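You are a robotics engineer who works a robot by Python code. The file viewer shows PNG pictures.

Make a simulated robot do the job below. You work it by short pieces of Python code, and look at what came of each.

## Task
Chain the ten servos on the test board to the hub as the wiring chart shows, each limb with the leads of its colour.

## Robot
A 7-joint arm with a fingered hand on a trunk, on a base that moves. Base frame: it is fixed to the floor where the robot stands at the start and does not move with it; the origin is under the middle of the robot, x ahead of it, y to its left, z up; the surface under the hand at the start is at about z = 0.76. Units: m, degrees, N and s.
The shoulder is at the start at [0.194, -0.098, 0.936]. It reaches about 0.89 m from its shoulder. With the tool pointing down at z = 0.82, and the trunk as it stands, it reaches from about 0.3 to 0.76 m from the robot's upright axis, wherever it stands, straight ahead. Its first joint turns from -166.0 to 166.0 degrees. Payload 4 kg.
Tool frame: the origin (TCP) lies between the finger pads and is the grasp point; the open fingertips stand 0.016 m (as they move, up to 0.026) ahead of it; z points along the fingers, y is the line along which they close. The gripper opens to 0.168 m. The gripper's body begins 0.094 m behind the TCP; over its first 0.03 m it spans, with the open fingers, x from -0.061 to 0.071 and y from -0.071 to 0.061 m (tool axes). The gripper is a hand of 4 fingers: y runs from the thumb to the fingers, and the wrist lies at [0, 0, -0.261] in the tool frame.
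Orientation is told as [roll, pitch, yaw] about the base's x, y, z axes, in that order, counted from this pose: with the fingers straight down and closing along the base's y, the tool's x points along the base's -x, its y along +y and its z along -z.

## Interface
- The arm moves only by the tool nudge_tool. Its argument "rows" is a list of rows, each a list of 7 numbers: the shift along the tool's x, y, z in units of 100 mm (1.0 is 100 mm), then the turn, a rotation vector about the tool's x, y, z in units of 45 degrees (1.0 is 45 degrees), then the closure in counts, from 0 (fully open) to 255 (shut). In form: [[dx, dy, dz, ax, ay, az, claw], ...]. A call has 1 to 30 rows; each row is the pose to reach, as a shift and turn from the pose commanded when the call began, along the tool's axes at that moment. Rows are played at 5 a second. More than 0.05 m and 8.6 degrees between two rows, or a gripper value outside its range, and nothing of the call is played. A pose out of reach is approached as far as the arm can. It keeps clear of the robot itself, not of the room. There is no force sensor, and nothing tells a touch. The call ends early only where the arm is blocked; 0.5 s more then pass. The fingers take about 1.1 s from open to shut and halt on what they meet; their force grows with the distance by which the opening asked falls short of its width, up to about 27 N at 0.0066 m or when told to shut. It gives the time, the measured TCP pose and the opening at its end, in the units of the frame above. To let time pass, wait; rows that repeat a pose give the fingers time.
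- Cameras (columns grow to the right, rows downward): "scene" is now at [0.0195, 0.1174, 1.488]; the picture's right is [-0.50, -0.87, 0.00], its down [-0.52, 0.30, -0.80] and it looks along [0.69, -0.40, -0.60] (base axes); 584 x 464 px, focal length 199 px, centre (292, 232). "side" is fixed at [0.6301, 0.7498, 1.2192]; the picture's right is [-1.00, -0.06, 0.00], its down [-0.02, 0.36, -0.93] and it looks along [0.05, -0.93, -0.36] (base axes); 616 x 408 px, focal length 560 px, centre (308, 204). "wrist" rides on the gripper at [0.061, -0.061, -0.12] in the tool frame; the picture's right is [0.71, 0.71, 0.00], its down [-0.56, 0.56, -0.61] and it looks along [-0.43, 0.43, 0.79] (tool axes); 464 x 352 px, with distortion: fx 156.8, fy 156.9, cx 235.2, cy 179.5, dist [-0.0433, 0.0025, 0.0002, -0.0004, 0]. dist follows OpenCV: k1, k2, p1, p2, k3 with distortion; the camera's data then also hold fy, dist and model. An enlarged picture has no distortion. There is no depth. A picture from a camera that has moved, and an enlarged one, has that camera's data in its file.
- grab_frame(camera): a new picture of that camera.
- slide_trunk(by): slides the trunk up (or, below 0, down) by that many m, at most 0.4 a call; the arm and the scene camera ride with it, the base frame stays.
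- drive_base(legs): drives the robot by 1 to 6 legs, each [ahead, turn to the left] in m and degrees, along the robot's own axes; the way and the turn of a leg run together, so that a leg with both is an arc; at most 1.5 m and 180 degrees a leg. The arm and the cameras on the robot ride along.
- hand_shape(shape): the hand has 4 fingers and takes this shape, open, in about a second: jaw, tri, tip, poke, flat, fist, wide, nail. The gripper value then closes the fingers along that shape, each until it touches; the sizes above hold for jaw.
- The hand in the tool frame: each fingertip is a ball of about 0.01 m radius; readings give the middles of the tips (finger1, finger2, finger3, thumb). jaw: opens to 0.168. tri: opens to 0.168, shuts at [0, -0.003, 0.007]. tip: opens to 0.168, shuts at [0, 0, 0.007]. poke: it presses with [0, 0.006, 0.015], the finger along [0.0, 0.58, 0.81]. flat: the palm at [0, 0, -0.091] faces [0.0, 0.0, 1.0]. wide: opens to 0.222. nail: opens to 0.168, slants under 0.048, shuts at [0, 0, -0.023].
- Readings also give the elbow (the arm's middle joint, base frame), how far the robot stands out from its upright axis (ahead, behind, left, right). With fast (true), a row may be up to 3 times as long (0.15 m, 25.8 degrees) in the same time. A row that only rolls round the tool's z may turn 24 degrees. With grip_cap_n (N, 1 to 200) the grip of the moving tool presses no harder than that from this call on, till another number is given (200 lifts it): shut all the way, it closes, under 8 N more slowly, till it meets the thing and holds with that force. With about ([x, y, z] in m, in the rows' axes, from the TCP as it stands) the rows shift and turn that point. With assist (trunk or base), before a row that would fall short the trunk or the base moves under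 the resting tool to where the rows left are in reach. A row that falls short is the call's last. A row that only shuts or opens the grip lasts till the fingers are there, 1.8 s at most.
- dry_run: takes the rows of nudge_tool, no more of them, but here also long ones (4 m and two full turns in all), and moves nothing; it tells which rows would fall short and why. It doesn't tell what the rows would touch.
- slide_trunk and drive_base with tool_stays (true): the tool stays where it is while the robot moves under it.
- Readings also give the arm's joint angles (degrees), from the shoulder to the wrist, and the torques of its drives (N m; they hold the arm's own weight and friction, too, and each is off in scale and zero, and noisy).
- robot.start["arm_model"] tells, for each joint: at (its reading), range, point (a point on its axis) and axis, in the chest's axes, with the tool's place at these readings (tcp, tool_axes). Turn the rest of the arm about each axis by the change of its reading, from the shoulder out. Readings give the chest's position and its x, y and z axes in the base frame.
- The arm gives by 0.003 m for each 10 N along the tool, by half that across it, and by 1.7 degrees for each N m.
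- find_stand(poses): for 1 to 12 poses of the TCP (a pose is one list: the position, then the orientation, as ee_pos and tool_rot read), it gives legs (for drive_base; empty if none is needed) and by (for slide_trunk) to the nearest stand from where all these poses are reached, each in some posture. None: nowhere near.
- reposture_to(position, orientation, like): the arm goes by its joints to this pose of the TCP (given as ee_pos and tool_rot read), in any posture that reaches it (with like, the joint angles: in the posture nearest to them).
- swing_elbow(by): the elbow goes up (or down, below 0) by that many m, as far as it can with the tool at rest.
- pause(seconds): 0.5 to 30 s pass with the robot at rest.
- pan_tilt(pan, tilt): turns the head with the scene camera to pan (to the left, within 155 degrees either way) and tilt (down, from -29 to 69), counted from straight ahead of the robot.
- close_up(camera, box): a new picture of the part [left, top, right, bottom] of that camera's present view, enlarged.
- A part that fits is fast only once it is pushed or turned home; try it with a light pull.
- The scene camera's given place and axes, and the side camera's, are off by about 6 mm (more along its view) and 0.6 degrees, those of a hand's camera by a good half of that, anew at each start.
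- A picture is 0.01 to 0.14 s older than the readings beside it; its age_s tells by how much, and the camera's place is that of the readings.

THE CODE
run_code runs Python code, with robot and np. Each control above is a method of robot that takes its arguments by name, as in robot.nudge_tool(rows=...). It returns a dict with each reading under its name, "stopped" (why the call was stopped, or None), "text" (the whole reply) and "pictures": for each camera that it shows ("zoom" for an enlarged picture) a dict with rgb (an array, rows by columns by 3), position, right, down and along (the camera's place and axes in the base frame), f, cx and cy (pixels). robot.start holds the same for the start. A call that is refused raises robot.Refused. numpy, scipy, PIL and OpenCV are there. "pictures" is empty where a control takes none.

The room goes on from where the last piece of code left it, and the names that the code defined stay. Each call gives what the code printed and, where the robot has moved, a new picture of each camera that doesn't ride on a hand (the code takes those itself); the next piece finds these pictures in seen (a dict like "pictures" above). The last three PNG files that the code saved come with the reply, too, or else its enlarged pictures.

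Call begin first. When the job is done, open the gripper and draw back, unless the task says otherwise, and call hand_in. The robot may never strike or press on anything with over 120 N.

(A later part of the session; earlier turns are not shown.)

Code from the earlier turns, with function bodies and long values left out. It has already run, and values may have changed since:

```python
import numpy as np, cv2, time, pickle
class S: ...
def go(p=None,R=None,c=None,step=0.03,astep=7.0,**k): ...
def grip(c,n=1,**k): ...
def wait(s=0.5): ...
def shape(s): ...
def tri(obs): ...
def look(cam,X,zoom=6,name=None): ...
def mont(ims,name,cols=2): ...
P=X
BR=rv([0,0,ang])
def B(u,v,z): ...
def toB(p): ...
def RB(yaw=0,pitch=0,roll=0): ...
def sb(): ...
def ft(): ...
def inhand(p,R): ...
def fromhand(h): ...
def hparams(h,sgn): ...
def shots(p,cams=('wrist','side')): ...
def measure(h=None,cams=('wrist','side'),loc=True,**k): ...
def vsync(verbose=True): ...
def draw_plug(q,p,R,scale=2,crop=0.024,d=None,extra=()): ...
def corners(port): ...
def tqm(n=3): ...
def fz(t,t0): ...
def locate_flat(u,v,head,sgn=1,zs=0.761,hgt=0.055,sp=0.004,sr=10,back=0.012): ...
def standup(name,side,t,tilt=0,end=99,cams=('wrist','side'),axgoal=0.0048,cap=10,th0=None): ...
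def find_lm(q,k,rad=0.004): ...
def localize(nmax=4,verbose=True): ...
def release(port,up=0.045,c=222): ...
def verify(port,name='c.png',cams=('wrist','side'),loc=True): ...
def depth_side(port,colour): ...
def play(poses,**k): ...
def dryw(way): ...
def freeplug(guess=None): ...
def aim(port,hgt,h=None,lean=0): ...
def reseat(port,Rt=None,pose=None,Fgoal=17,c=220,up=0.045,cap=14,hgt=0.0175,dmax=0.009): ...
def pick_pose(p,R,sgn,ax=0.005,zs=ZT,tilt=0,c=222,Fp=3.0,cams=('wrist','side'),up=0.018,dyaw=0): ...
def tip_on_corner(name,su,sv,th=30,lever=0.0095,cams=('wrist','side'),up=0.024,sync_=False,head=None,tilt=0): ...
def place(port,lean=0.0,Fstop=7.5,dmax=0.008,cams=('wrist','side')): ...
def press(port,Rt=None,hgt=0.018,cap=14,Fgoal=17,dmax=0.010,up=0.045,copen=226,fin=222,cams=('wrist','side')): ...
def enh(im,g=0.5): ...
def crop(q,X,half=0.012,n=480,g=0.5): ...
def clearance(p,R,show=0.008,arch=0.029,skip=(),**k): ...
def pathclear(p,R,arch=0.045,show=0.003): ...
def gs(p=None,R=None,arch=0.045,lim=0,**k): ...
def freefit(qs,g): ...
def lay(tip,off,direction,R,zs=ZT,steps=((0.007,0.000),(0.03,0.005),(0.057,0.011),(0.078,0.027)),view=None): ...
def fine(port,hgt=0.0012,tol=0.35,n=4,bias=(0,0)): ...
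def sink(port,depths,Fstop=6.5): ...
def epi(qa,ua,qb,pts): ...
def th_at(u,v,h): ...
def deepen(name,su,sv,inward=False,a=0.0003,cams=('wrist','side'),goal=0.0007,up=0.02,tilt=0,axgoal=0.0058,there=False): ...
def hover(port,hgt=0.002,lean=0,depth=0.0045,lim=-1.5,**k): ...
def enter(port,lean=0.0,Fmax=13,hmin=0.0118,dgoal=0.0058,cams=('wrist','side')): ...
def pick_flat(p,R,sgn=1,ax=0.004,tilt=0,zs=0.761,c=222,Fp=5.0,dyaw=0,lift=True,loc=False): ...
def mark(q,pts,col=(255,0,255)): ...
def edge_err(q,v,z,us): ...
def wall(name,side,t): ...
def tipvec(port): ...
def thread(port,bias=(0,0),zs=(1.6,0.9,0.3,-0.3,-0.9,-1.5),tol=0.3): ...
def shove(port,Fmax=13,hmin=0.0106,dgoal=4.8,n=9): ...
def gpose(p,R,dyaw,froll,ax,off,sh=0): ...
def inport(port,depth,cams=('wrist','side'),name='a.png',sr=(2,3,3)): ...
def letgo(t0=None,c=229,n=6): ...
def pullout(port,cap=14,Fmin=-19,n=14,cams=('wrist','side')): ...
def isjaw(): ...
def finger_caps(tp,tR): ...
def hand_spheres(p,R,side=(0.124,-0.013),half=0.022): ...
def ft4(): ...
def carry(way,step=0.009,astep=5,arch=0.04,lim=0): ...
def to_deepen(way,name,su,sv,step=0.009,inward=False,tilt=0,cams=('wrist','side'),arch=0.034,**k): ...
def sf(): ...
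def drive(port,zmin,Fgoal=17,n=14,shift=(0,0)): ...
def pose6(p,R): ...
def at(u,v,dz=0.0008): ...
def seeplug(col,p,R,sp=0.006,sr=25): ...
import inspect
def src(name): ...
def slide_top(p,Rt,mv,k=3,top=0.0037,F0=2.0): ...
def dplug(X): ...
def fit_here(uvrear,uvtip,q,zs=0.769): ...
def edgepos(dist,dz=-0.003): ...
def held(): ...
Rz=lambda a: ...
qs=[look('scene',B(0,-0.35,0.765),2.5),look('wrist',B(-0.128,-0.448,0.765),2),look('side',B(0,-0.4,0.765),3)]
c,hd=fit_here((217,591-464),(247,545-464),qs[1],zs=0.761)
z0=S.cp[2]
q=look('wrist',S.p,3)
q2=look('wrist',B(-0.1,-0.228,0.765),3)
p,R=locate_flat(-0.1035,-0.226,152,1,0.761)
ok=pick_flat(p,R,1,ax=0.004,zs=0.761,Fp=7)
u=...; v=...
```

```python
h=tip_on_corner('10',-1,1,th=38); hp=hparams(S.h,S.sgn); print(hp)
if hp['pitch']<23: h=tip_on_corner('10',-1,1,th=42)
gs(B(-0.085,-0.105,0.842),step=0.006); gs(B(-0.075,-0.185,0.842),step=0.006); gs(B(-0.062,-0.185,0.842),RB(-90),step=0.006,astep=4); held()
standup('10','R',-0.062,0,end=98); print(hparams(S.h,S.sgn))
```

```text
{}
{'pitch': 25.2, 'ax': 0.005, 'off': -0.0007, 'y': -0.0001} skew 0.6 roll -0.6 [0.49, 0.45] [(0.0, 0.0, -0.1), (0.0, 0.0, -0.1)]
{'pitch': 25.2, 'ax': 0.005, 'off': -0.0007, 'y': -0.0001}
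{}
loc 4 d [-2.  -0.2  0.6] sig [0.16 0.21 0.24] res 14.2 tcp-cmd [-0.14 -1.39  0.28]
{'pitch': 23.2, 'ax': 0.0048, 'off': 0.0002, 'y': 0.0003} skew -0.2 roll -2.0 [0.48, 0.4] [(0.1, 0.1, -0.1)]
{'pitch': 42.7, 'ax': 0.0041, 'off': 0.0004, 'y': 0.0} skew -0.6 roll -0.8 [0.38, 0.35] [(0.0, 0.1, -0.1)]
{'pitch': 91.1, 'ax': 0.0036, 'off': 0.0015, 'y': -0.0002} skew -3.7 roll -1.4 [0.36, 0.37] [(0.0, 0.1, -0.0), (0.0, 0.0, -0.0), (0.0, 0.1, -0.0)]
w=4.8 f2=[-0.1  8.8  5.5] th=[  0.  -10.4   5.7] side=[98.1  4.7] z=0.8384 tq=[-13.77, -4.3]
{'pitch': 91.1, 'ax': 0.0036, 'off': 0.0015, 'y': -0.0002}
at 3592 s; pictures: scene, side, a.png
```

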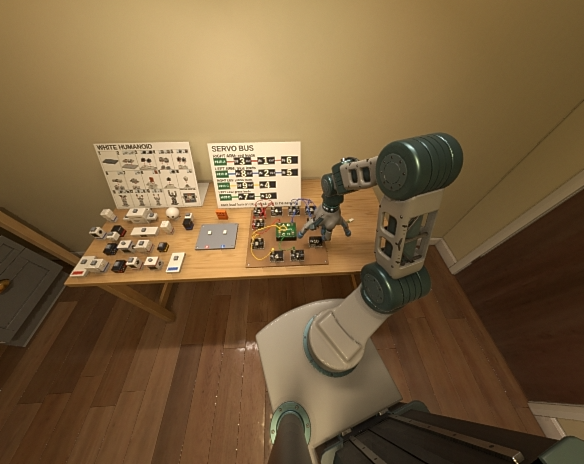

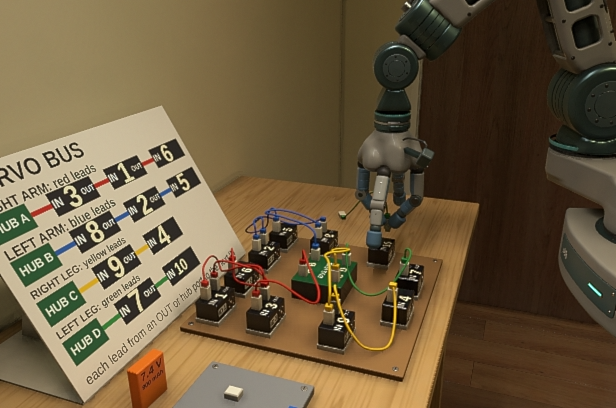

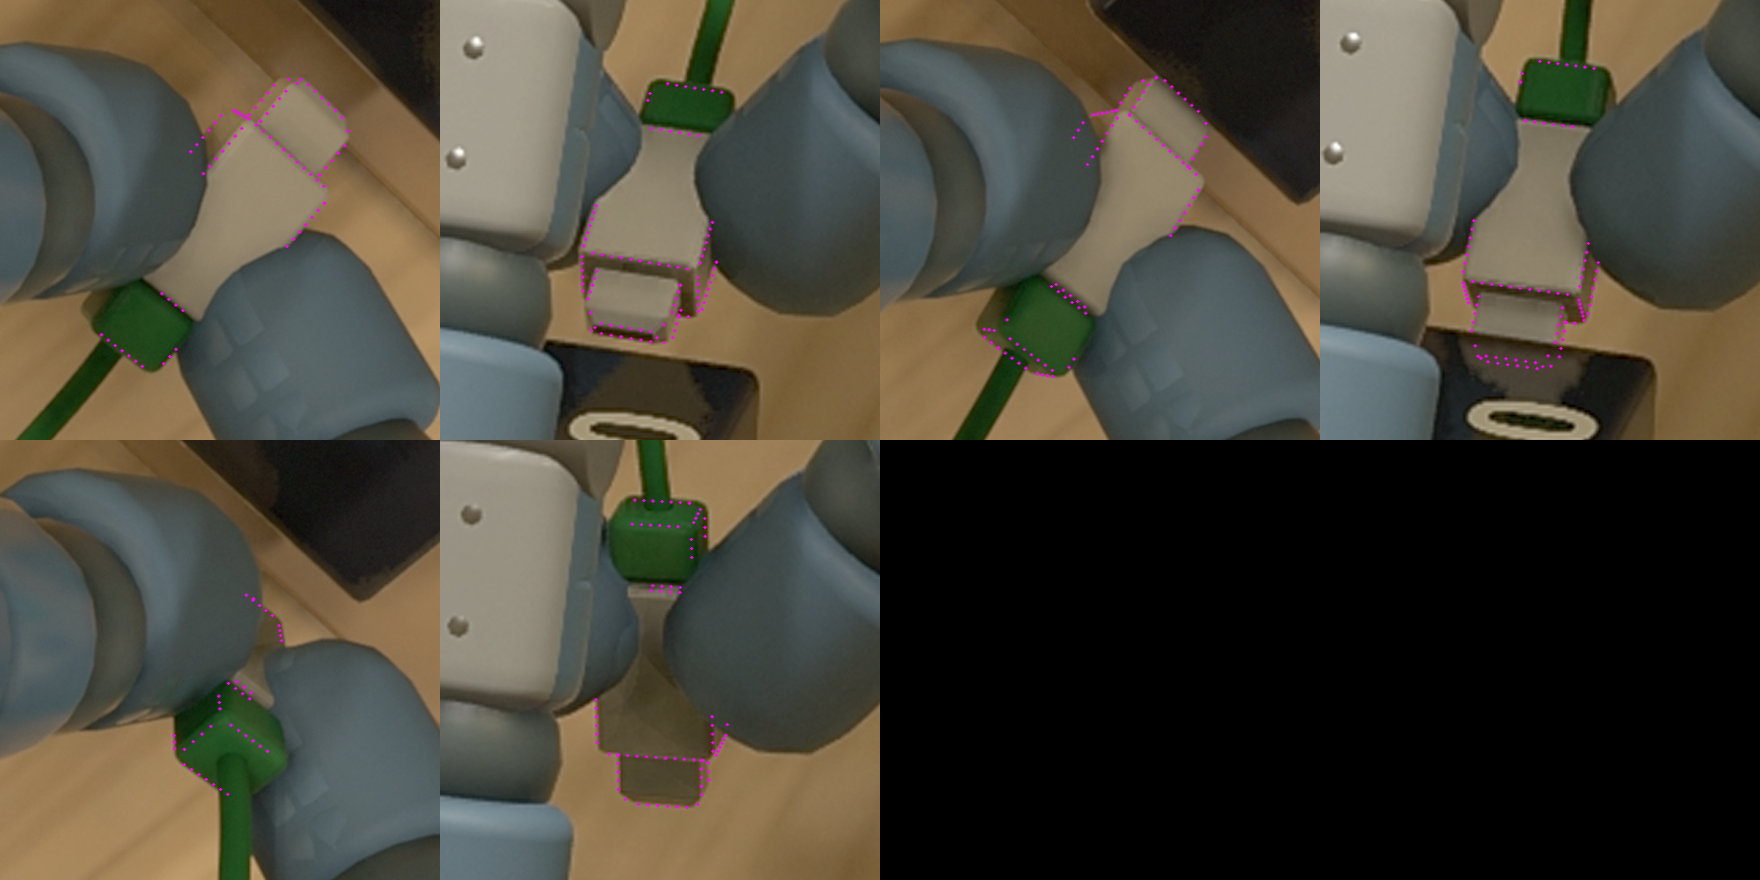

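```python
go(B(-0.05,-0.21,0.88),step=0.008); go(B(-0.0,-0.28,0.96),step=0.012); go(B(-0.01,-0.29,1.02),step=0.012); go(B(-0.17,-0.275,1.02),step=0.012); wait(2); held(); sb()
freeplug(S.p+BR@[0.03,-0.025,-0.207]); qs=S.fq
```

```text
t 3604.2 B [-0.1714 -0.2728  1.0197] cmdB [-0.17  -0.275  1.02 ] rotB [ -0.2  -0.2 -89.5] w 0.0047 q [86.2, -67.7, -21.0, 123.7, 0.3, 77.3, -1.9]
at 3604 s; pictures: scene, side, a.png
```

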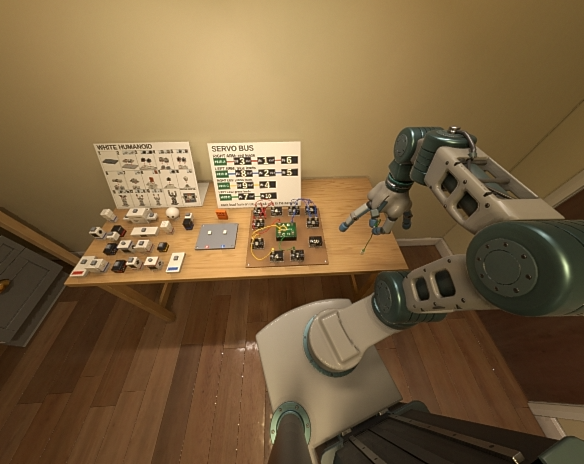

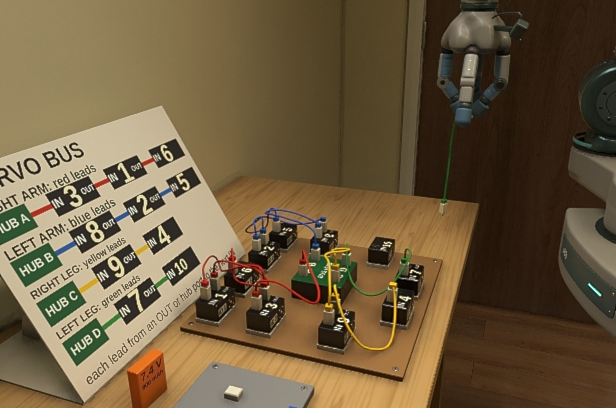

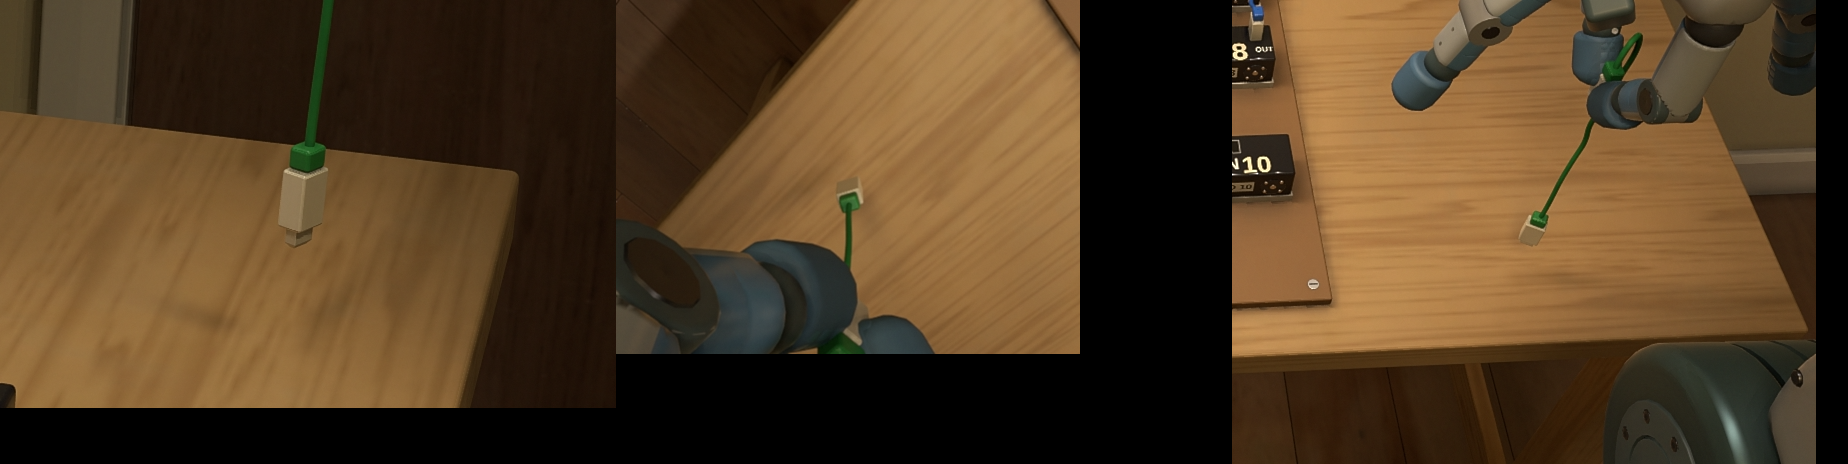

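```python
g,res=tri([(qs[0],(303,198)),(qs[1],(850-616,191)),(qs[2],(1533-1232,232))]); print(toB(g),res)
r=freefit(qs,g); mont([draw_plug(q,r[0],r[1]) for q in qs],'a.png',4)
```

```text
[-0.1389 -0.3023  0.8128] [0.0003823175828745439, 0.0011767271417976969, 0.0013306100171217672]
free tip [-0.138  -0.3025  0.797 ] from tcp [ 0.0334 -0.0297 -0.2227] wide axis 63 [0.41, 0.3, 0.36]
at 3604 s; pictures: a.png
```

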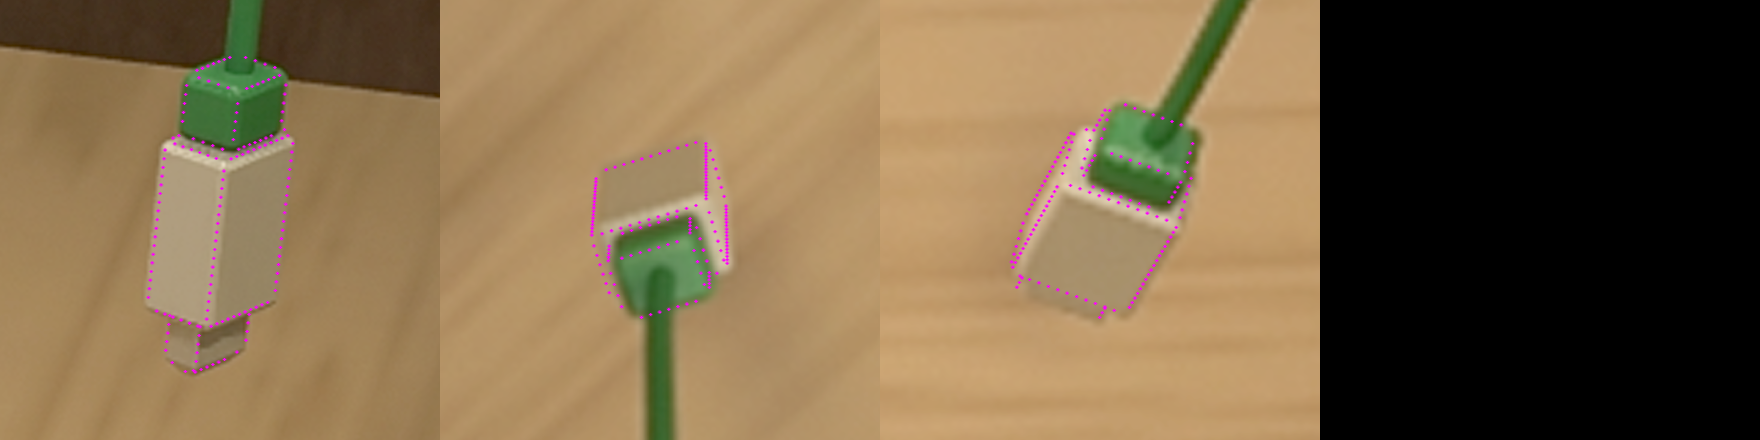

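```python
lay((-0.166,-0.28),np.array([0.0334,-0.0297,-0.2227]),-10,S.cR,zs=0.761,steps=((0.006,0.0),(0.018,0.006),(0.03,0.016),(0.04,0.033)))
X=B(-0.15,-0.28,0.765); q1=look('scene',X,6)
carry([(B(-0.135,-0.215,0.935),RB(-90)),(B(-0.10,-0.165,0.90),RB(-90)),(B(-0.065,-0.125,0.862),RB(-90))],step=0.006); wait(0.5); held()
mont([q1['rgb'],look('scene',X,6)['rgb'],look('side',X,5)['rgb']],'b.png',3)
```

```text
t 3615.6 B [-0.161  -0.2562  0.9491] cmdB [-0.16   -0.2572  0.9507] rotB [ -0.1   0.  -89.6] w 0.0047 q [82.8, -67.4, -17.1, 134.7, 0.1, 62.5, 1.4]
at 3623 s; pictures: scene, side, a.png, b.png
```

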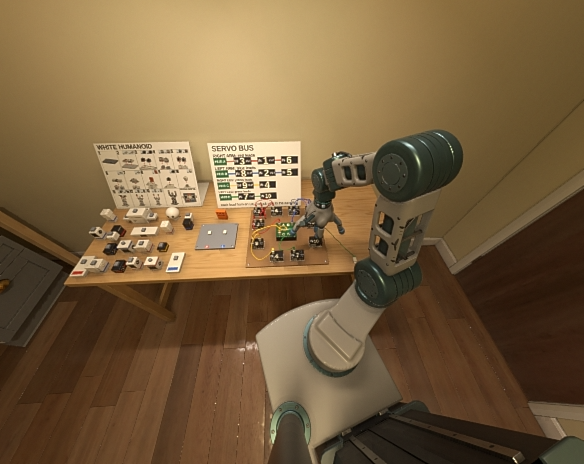

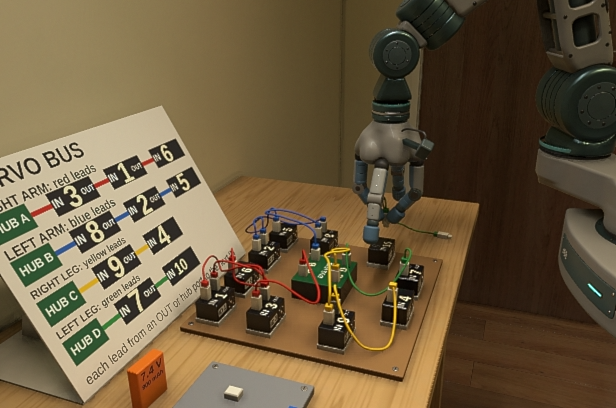

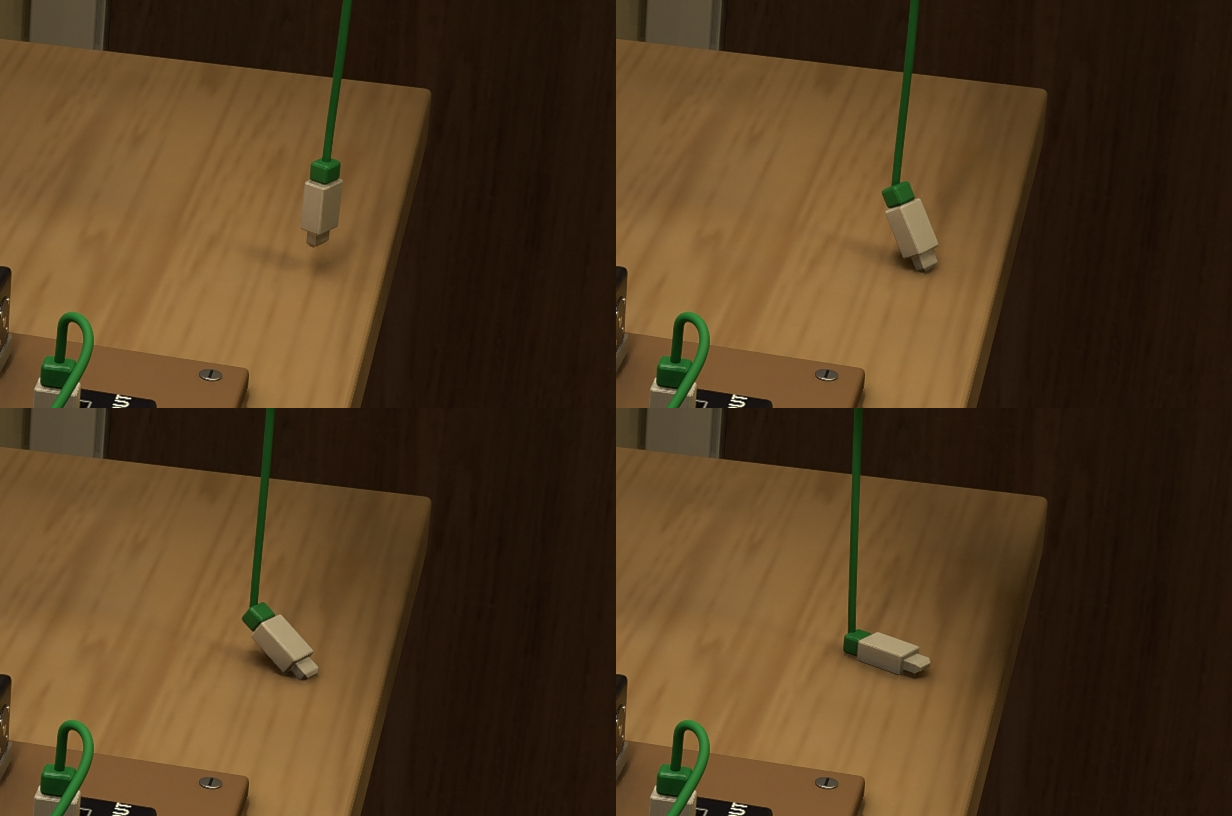

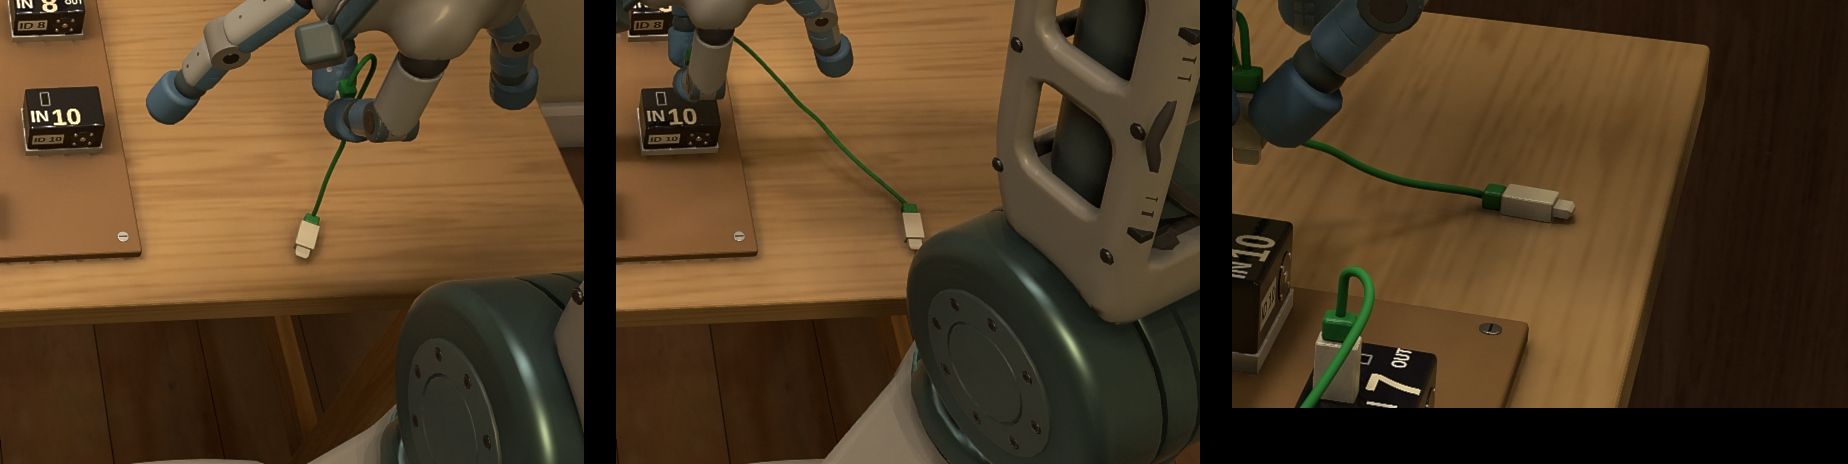

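```python
vsync(); measure(loc=False,sr=(3,10,3)); print(hover('i10',0.002)); I=S.ims
e,F=thread('i10',bias=(0,0.7)); print(e,F); mont(I+S.ims,'a.png',4)
```

```text
loc 11 d [-0.1  0.1 -0.4] sig [0.15 0.2  0.19] res 17.6 tcp-cmd [-0.37  1.05 -0.47]
{'pitch': 89.1, 'ax': 0.0036, 'off': 0.0012, 'y': 0.0001} skew -2.2 roll 0.6 [0.35, 0.36] [(0.0, 0.1, -0.0), (0.0, 0.1, -0.1)]
rot [  2.2  -0.9 -89.5] {}
loc 5 d [0.6 1.  0.5] sig [0.18 0.2  0.18] res 18.2 tcp-cmd [0.76 0.2  0.4 ]
{'pitch': 92.9, 'ax': 0.0038, 'off': 0.0016, 'y': 0.0} skew -1.4 roll -0.1 [0.35, 0.31] [(0.0, 0.1, -0.0), (0.0, 0.0, -0.0)]
  i10: tip du 0.92 dv -1.62 dz 2.38 mm; tilt about u -3.8 v -0.7 yaw 0.3
(array([ 0.9168, -1.6195,  2.3832]), array([-3.7873, -0.6764,  0.2945]))
thread [(0.1, 0.8, 2.1, -0.1), (0.1, 0.6, 1.0, -0.4), (-0.0, 1.4, 0.1, 1.0), (0.0, 0.2, -0.7, 2.3), (0.0, 0.2, -0.7, 2.8), (-0.5, 0.9, -1.3, 4.0)]
{'pitch': 92.4, 'ax': 0.0033, 'off': 0.0015, 'y': -0.0003} skew 1.2 roll 0.4 [0.4, 0.32] [(0.1, 0.2, -0.4)]
  i10: tip du -0.06 dv 1.26 dz -0.86 mm; tilt about u 0.7 v -2.7 yaw -0.8
[-0.0615  1.2632 -0.8585] 4.0
at 3637 s; pictures: scene, side, a.png
```

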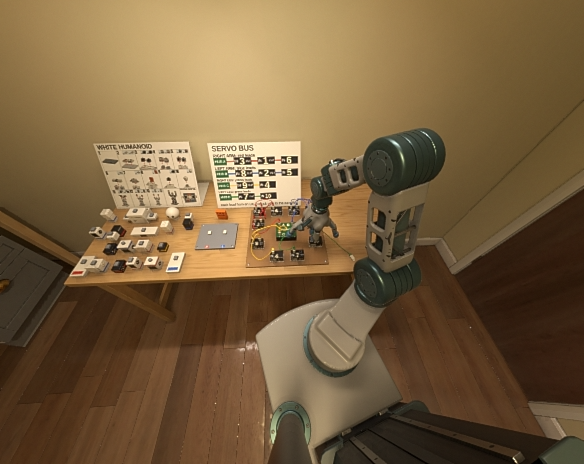

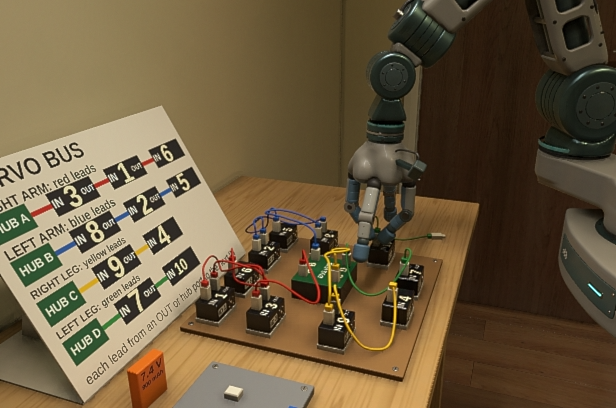

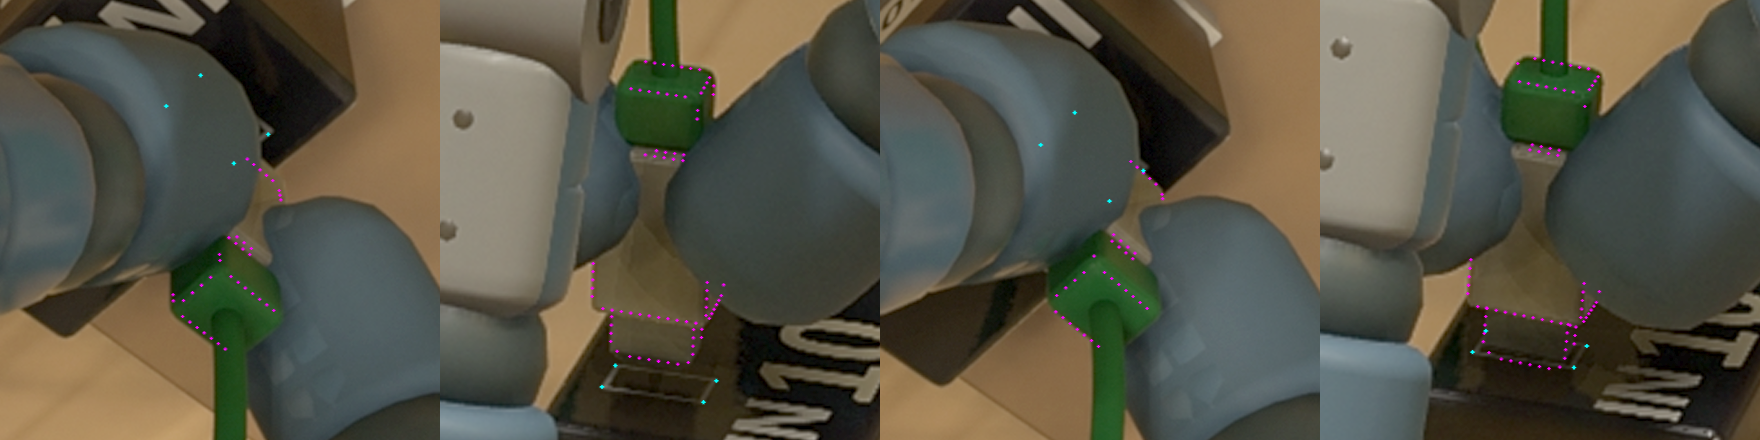

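```python
ok=shove('i10',Fmax=12.5,dgoal=5); print(ok,ft()); mont(S.ims,'b.png',4)
if S.depth>0.002:
    letgo(c=229); inport('i10',S.depth)
```

```text
shove [(4.6, 1.5), (5.7, 1.8), (6.9, 2.4), (8.6, 2.8), (8.7, 3.9), (10.4, 4.6), (10.2, 4.6), (7.8, 7.1)]
{'pitch': 92.2, 'ax': 0.0022, 'off': 0.0014, 'y': -0.0003} skew -0.5 roll -0.7 [0.41, 0.26] [(0.1, 0.3, -0.1), (0.1, 0.6, -0.5)]
  i10: tip du 0.20 dv 1.14 dz -6.08 mm; tilt about u 1.0 v -1.1 yaw 0.4
True w=6.0 f2=[ 0.  10.2  5.5] th=[  0.  -10.4   5.7] side=[98.1  4.7] z=0.8229 tq=[-10.4, -2.76]
ease [4.5, 3.7, 1.3]
w=15.8 f2=[ 0.3 18.4  7.1] th=[  0.7 -18.7   6.6] side=[124.3 -12. ] z=0.8220 tq=[-13.73, -3.84]
inport [0.37, 0.36]  i10: tip du -0.15 dv 1.12 dz -6.45 mm; tilt about u 0.7 v -0.3 yaw 1.2
at 3650 s; pictures: scene, side, b.png, a.png
```

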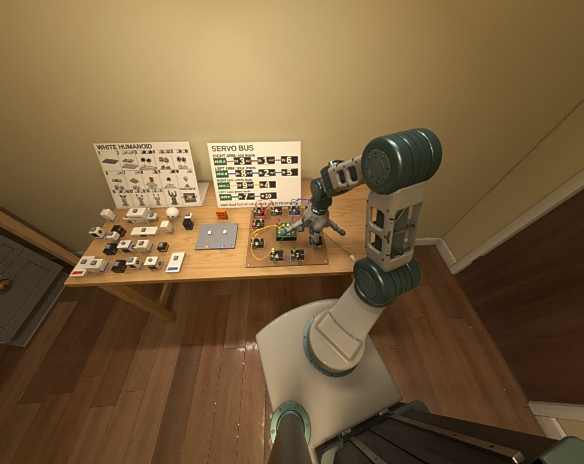

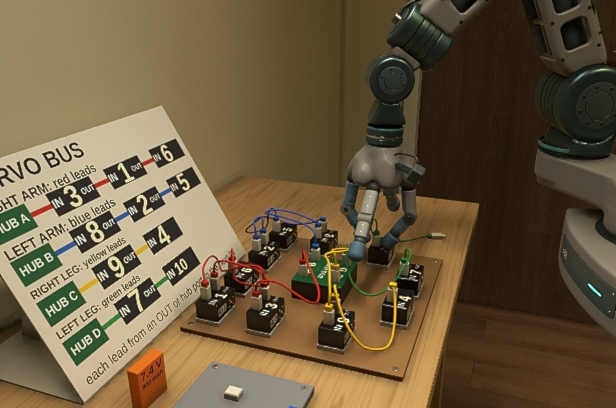

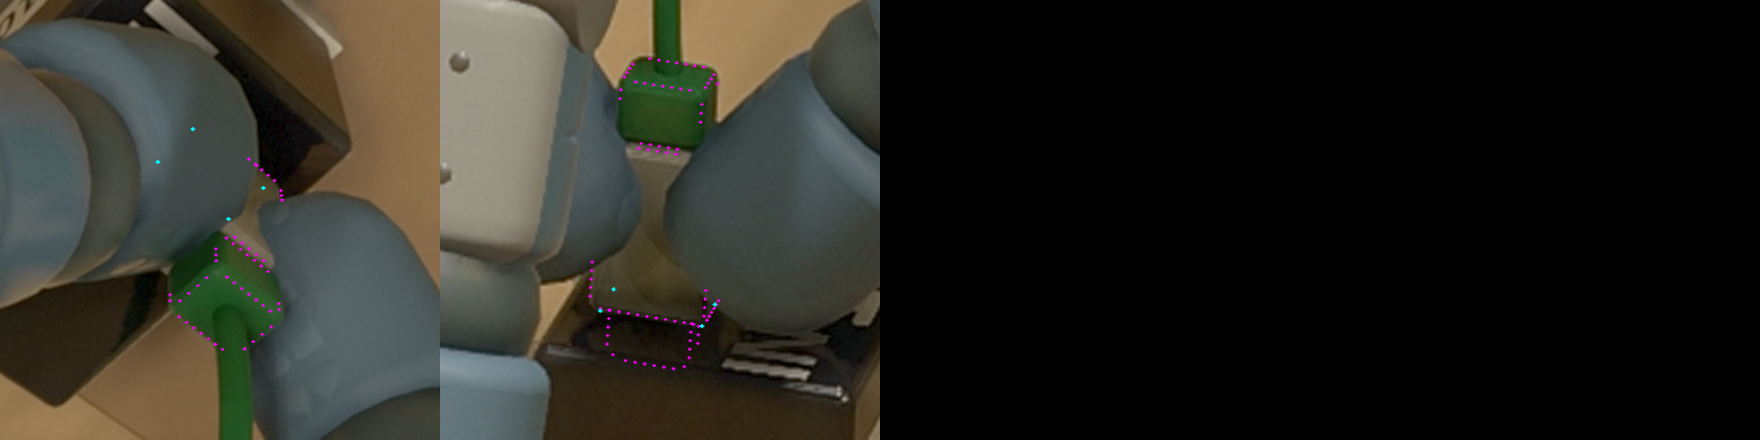

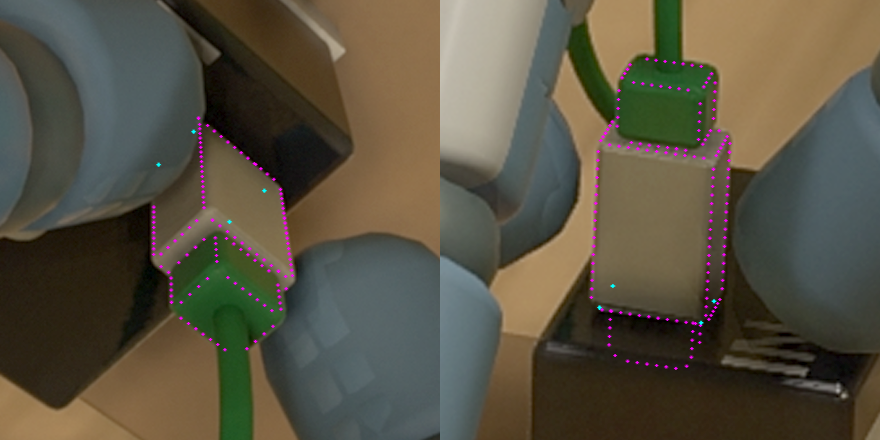

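```python
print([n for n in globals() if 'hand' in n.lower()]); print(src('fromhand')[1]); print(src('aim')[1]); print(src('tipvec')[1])
grip(215); go(S.cp+[0,0,0.075],step=0.006); shape('jaw'); grip(205); go(P['i10']+[0,0,0.09],RB(-45),step=0.006,astep=6); wait(0.5); vsync(); print(ft4())
mont([look('side',P['i10']+[0,0,0.04],3)['rgb'],look('wrist',P['i10'],2)['rgb'],look('scene',P['i10'],4)['rgb']],'a.png',3)
```

```text
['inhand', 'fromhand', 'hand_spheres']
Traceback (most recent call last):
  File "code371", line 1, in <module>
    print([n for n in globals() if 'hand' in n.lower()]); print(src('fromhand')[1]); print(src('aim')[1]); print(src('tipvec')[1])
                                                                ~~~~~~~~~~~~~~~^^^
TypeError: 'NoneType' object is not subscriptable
at 3650 s; pictures: none, as the robot has not moved
```

```python
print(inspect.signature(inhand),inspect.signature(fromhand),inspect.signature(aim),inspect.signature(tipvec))
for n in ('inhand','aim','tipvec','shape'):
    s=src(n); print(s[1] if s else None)
grip(215); go(S.cp+[0,0,0.075],step=0.006); shape('jaw'); grip(205); go(P['i10']+[0,0,0.09],RB(-45),step=0.006,astep=6); wait(0.5); vsync(); print(ft4())
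mont([look('side',P['i10']+[0,0,0.04],3)['rgb'],look('wrist',P['i10'],2)['rgb'],look('scene',P['i10'],4)['rgb']],'a.png',3)
```

```text
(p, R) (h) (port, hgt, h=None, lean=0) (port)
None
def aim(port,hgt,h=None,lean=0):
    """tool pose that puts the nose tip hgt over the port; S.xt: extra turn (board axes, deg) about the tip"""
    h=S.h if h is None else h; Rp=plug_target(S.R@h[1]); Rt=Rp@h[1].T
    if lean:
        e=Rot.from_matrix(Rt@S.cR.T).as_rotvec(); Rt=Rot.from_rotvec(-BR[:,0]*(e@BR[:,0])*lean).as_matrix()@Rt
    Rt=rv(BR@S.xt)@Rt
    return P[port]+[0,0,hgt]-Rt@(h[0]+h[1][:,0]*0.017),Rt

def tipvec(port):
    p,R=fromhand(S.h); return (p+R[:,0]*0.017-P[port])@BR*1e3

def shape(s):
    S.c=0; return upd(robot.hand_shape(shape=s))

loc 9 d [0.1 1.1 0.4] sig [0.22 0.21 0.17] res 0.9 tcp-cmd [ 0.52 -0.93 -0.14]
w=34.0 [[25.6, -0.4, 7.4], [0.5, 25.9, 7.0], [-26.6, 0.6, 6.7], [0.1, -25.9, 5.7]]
at 3659 s; pictures: scene, side, a.png
```

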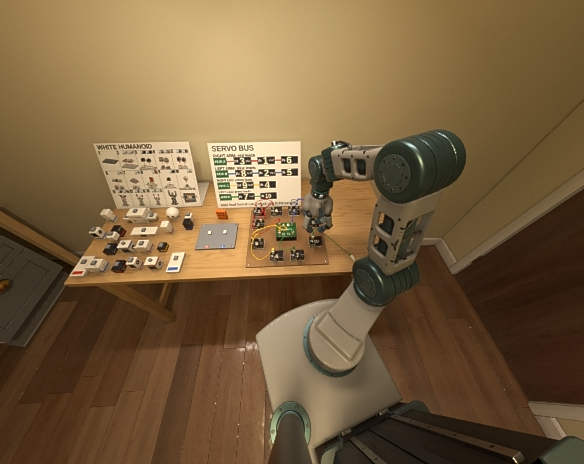

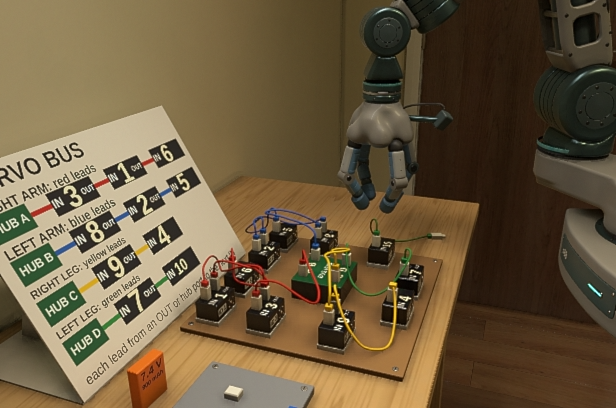

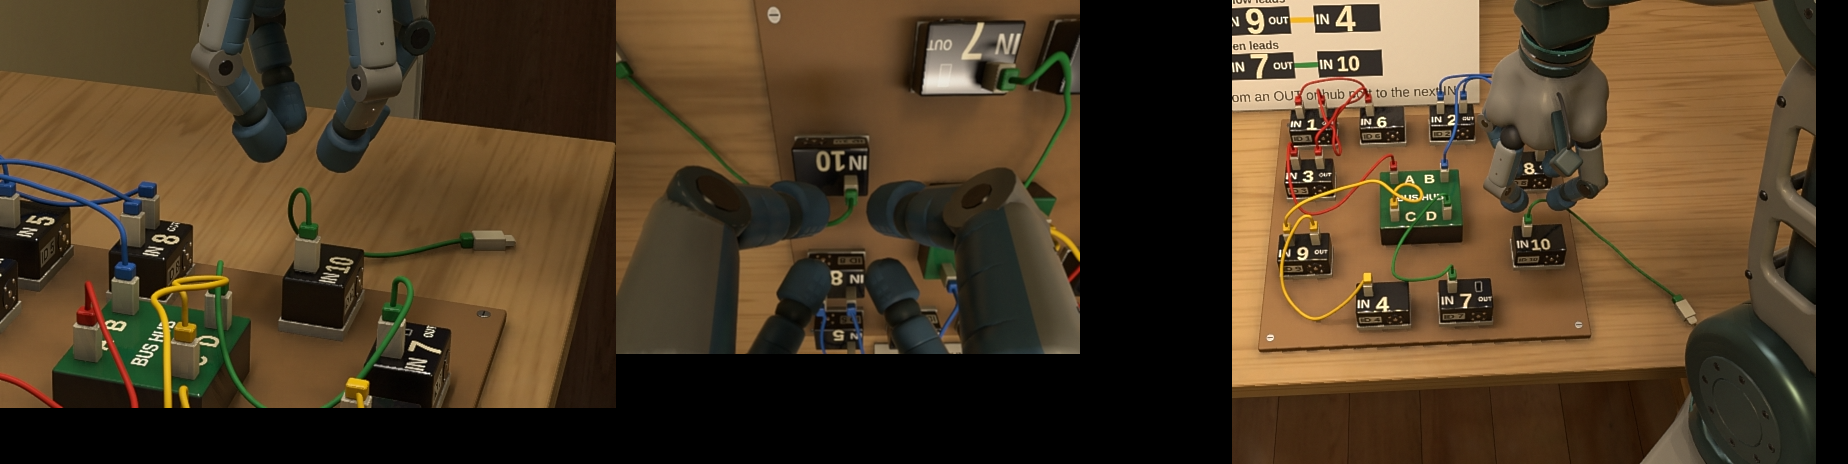

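```python
g=P['i10']+BR@[-0.0001,0.0005,0.0162+0.0065]
grip(210); go(g+[0,0,0.06],RB(-28),step=0.005,astep=5); go(g+[0,0,0.002],step=0.004); go(g,RB(-45),step=0.002,astep=3); wait(0.5); vsync(); go(g,step=0.001); wait(0.5)
pl=inport('i10',0.0065,name=None); print(((S.p-P['i10'])@BR*1e3).round(1), ft4()); h=inhand(*pl); print(h[0]*1e3)
mont(S.ims+[look('side',P['i10']+[0,0,0.03],4)['rgb'],look('wrist',P['i10'],2)['rgb']],'a.png',4)
```

```text
loc 7 d [-0.2  0.2 -0.1] sig [0.17 0.13 0.13] res 20.0 tcp-cmd [ 0.16  0.96 -0.89]
inport [0.35, 0.39]  i10: tip du 0.27 dv -0.23 dz -5.74 mm; tilt about u -2.1 v -1.5 yaw -1.2
[ 0.2  0.3 22.8] w=29.3 [[24.4, 0.2, 7.3], [0.5, 24.3, 7.0], [-24.3, -0.1, 6.2], [-0.1, -24.2, 7.4]]
[ 0.352  -0.2814 11.5382]
at 3668 s; pictures: scene, side
```

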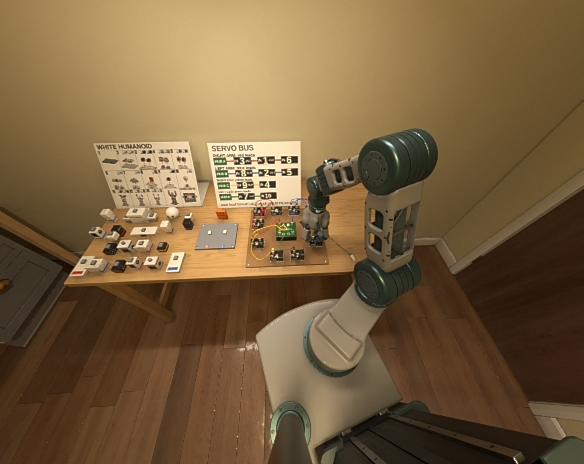

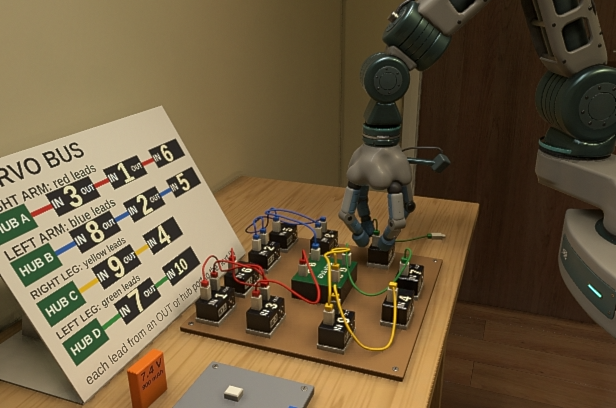

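```python
I=S.ims; grip(255,grip_cap_n=14); wait(1); print(ft4())
pl=inport('i10',0.0062,name=None); S.h=inhand(*pl); S.h0=S.h; print(S.h[0]*1e3,((S.p-P['i10'])@BR*1e3).round(1)); S.rel=(S.p-P['i10'])@BR*1e3
mont(I+S.ims,'a.png',4); mont([look('side',P['i10']+[0,0,0.03],4)['rgb'],look('wrist',P['i10'],2)['rgb']],'b.png',2)
```

```text
w=8.2 [[15.7, -0.2, 7.0], [0.0, 14.7, 6.6], [-14.6, -0.2, 6.4], [-0.1, -14.5, 6.8]]
inport [0.33, 0.27]  i10: tip du 0.33 dv 0.45 dz -5.82 mm; tilt about u -1.0 v -1.0 yaw -0.6
[ 0.0231  0.3529 11.5568] [-0.3  0.5 22.7]
at 3670 s; pictures: scene, side, a.png, b.png
```

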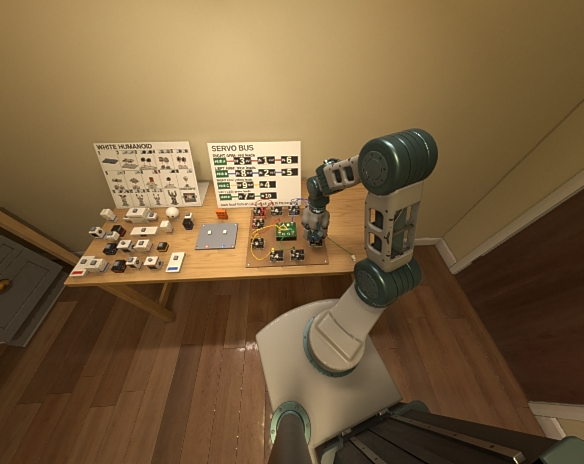

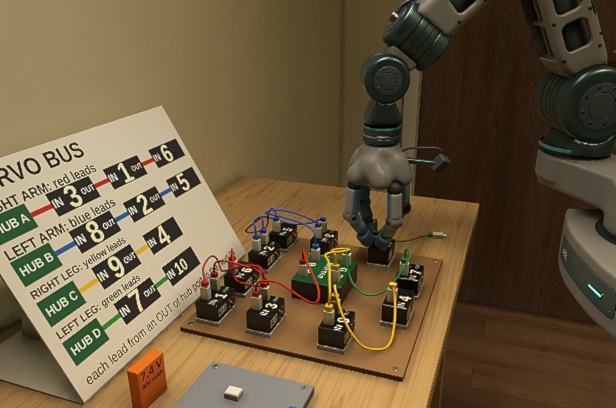

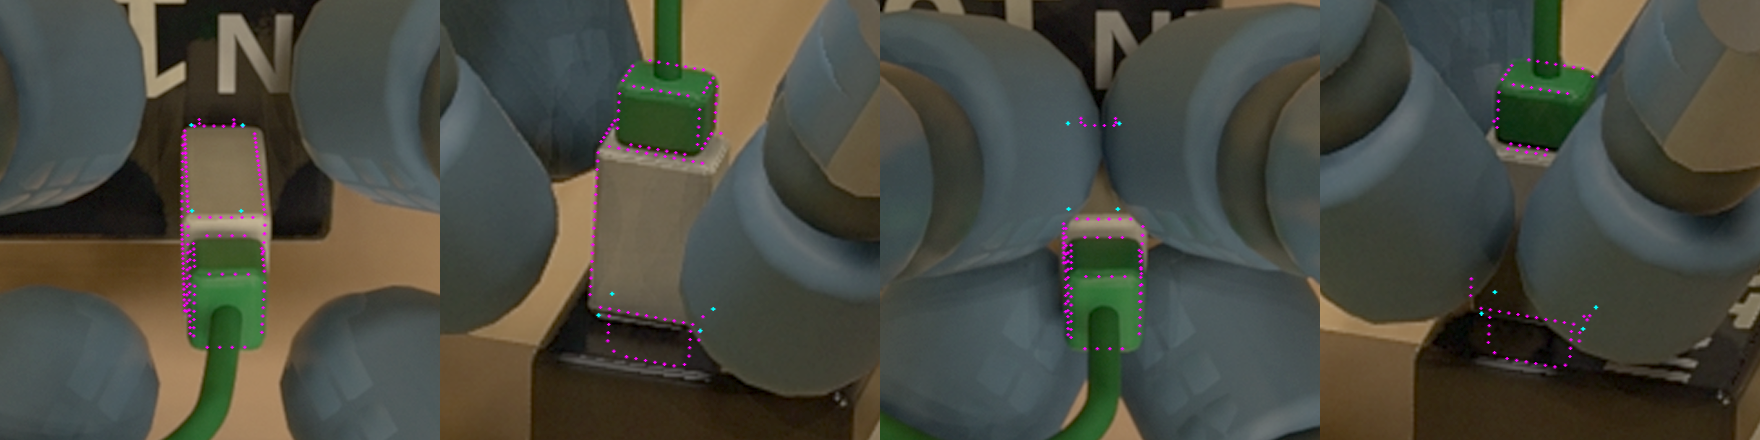

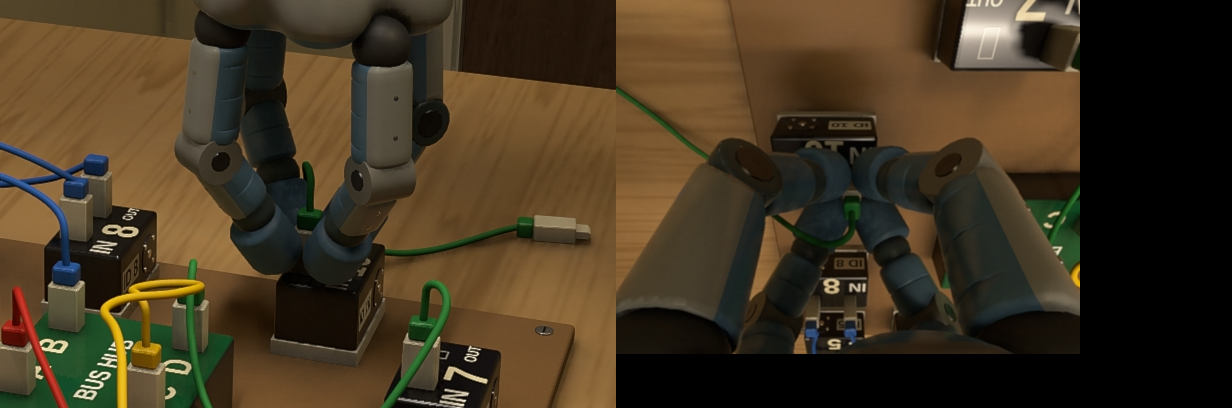

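```python
t0=tqm(2); p0=S.cp.copy(); log=[]
for i in range(1,15):
    go(p0+[0,0,0.001*i],step=0.001); F=fz(tqm(1),t0); localize(verbose=False); r=(S.p-P['i10'])@BR*1e3; log.append((F,r.round(1).tolist()))
    if F<-15 or r[2]>33: break
print(log,ft4())
qs=[look('side',P['i10']+[0,0,0.012],10),look('wrist',P['i10']+[0,0,0.02],4)]; mont([q['rgb'] for q in qs],'a.png',2)
```

```text
[(-2.2, [-0.0, 0.4, 22.9]), (-6.8, [-0.4, 0.5, 23.6]), (-8.3, [-0.1, 0.5, 24.4]), (1.7, [-0.0, 0.1, 28.4]), (1.5, [-0.1, 0.2, 29.2]), (1.8, [-0.2, 0.5, 30.2]), (1.0, [-0.4, 0.4, 30.4]), (1.8, [-0.4, 0.4, 31.3]), (1.6, [-0.4, 0.4, 32.2]), (1.5, [-0.2, 0.4, 33.2])] w=7.5 [[14.6, 0.4, 8.1], [0.0, 14.7, 6.6], [-14.6, -0.2, 6.4], [-0.3, -14.1, 7.0]]
at 3683 s; pictures: scene, side, a.png
```

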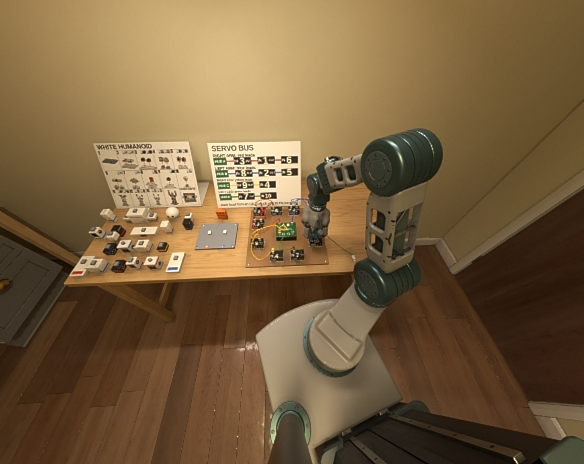

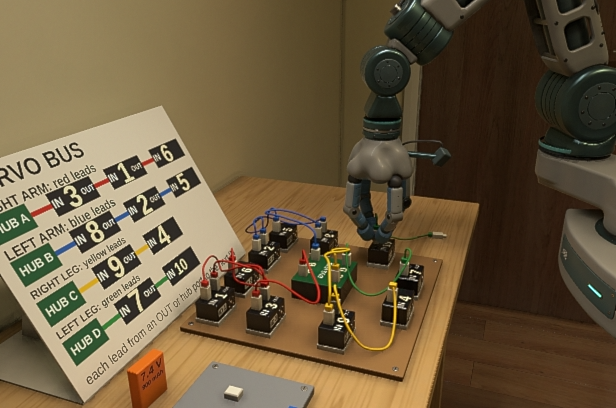

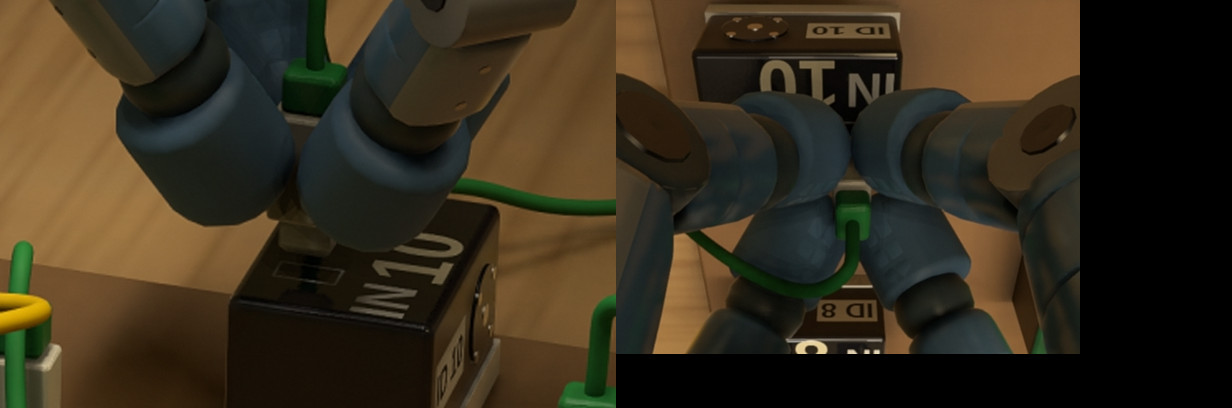

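```python
Rj=S.cR.copy(); off=BR@[S.rel[0]*1e-3,S.rel[1]*1e-3,0]
print(clearance(P['o7']+off+[0,0,0.0215],Rj,side=(0.0146,0.007),half=0.0146,show=0.006))
carry([(S.cp+[0,0,0.018],Rj),(P['o7']+BR@[0.004,-0.014,0.051],Rj),(P['o7']+BR@[0,-0.008,0.040],Rj),(P['o7']+off+[0,0,0.034],Rj)],step=0.005,arch=0.03,lim=-3); wait(0.5); vsync()
print(((S.p-P['o7'])@BR*1e3).round(1),tipvec('o7').round(1),ft4())
p_,R_=fromhand(S.h); qs=shots(p_,('wrist','side')); mont([draw_plug(q,p_,R_,extra=corners('o7')) for q in qs],'a.png',2)
mont([look('side',P['o7']+[0,0,0.03],4)['rgb'],look('scene',B(-0.13,-0.16,0.78),4)['rgb']],'b.png',2)
```

```text
{'pinch+1/s7': 5.0, 'pinch-1/s7': 5.0, 'side+1/s7': 5.0, 'side-1/s7': 5.0, 'pinch+1/plug_i7': -1.7, 'side+1/plug_i7': -1.4}
way {'pinch+1/plug_i7': -0.9, 'side+1/plug_i7': -0.6}
loc 9 d [ 0.3  0.4 -1. ] sig [0.17 0.15 0.19] res 9.4 tcp-cmd [-0.84 -0.7  -0.14]
[-1.1 -0.2 33.9] [-0.5 -0.2  5.3] w=7.5 [[14.6, 0.4, 8.1], [0.0, 14.7, 6.6], [-14.6, -0.2, 6.4], [-0.3, -14.1, 7.0]]
at 3689 s; pictures: scene, side, a.png, b.png
```

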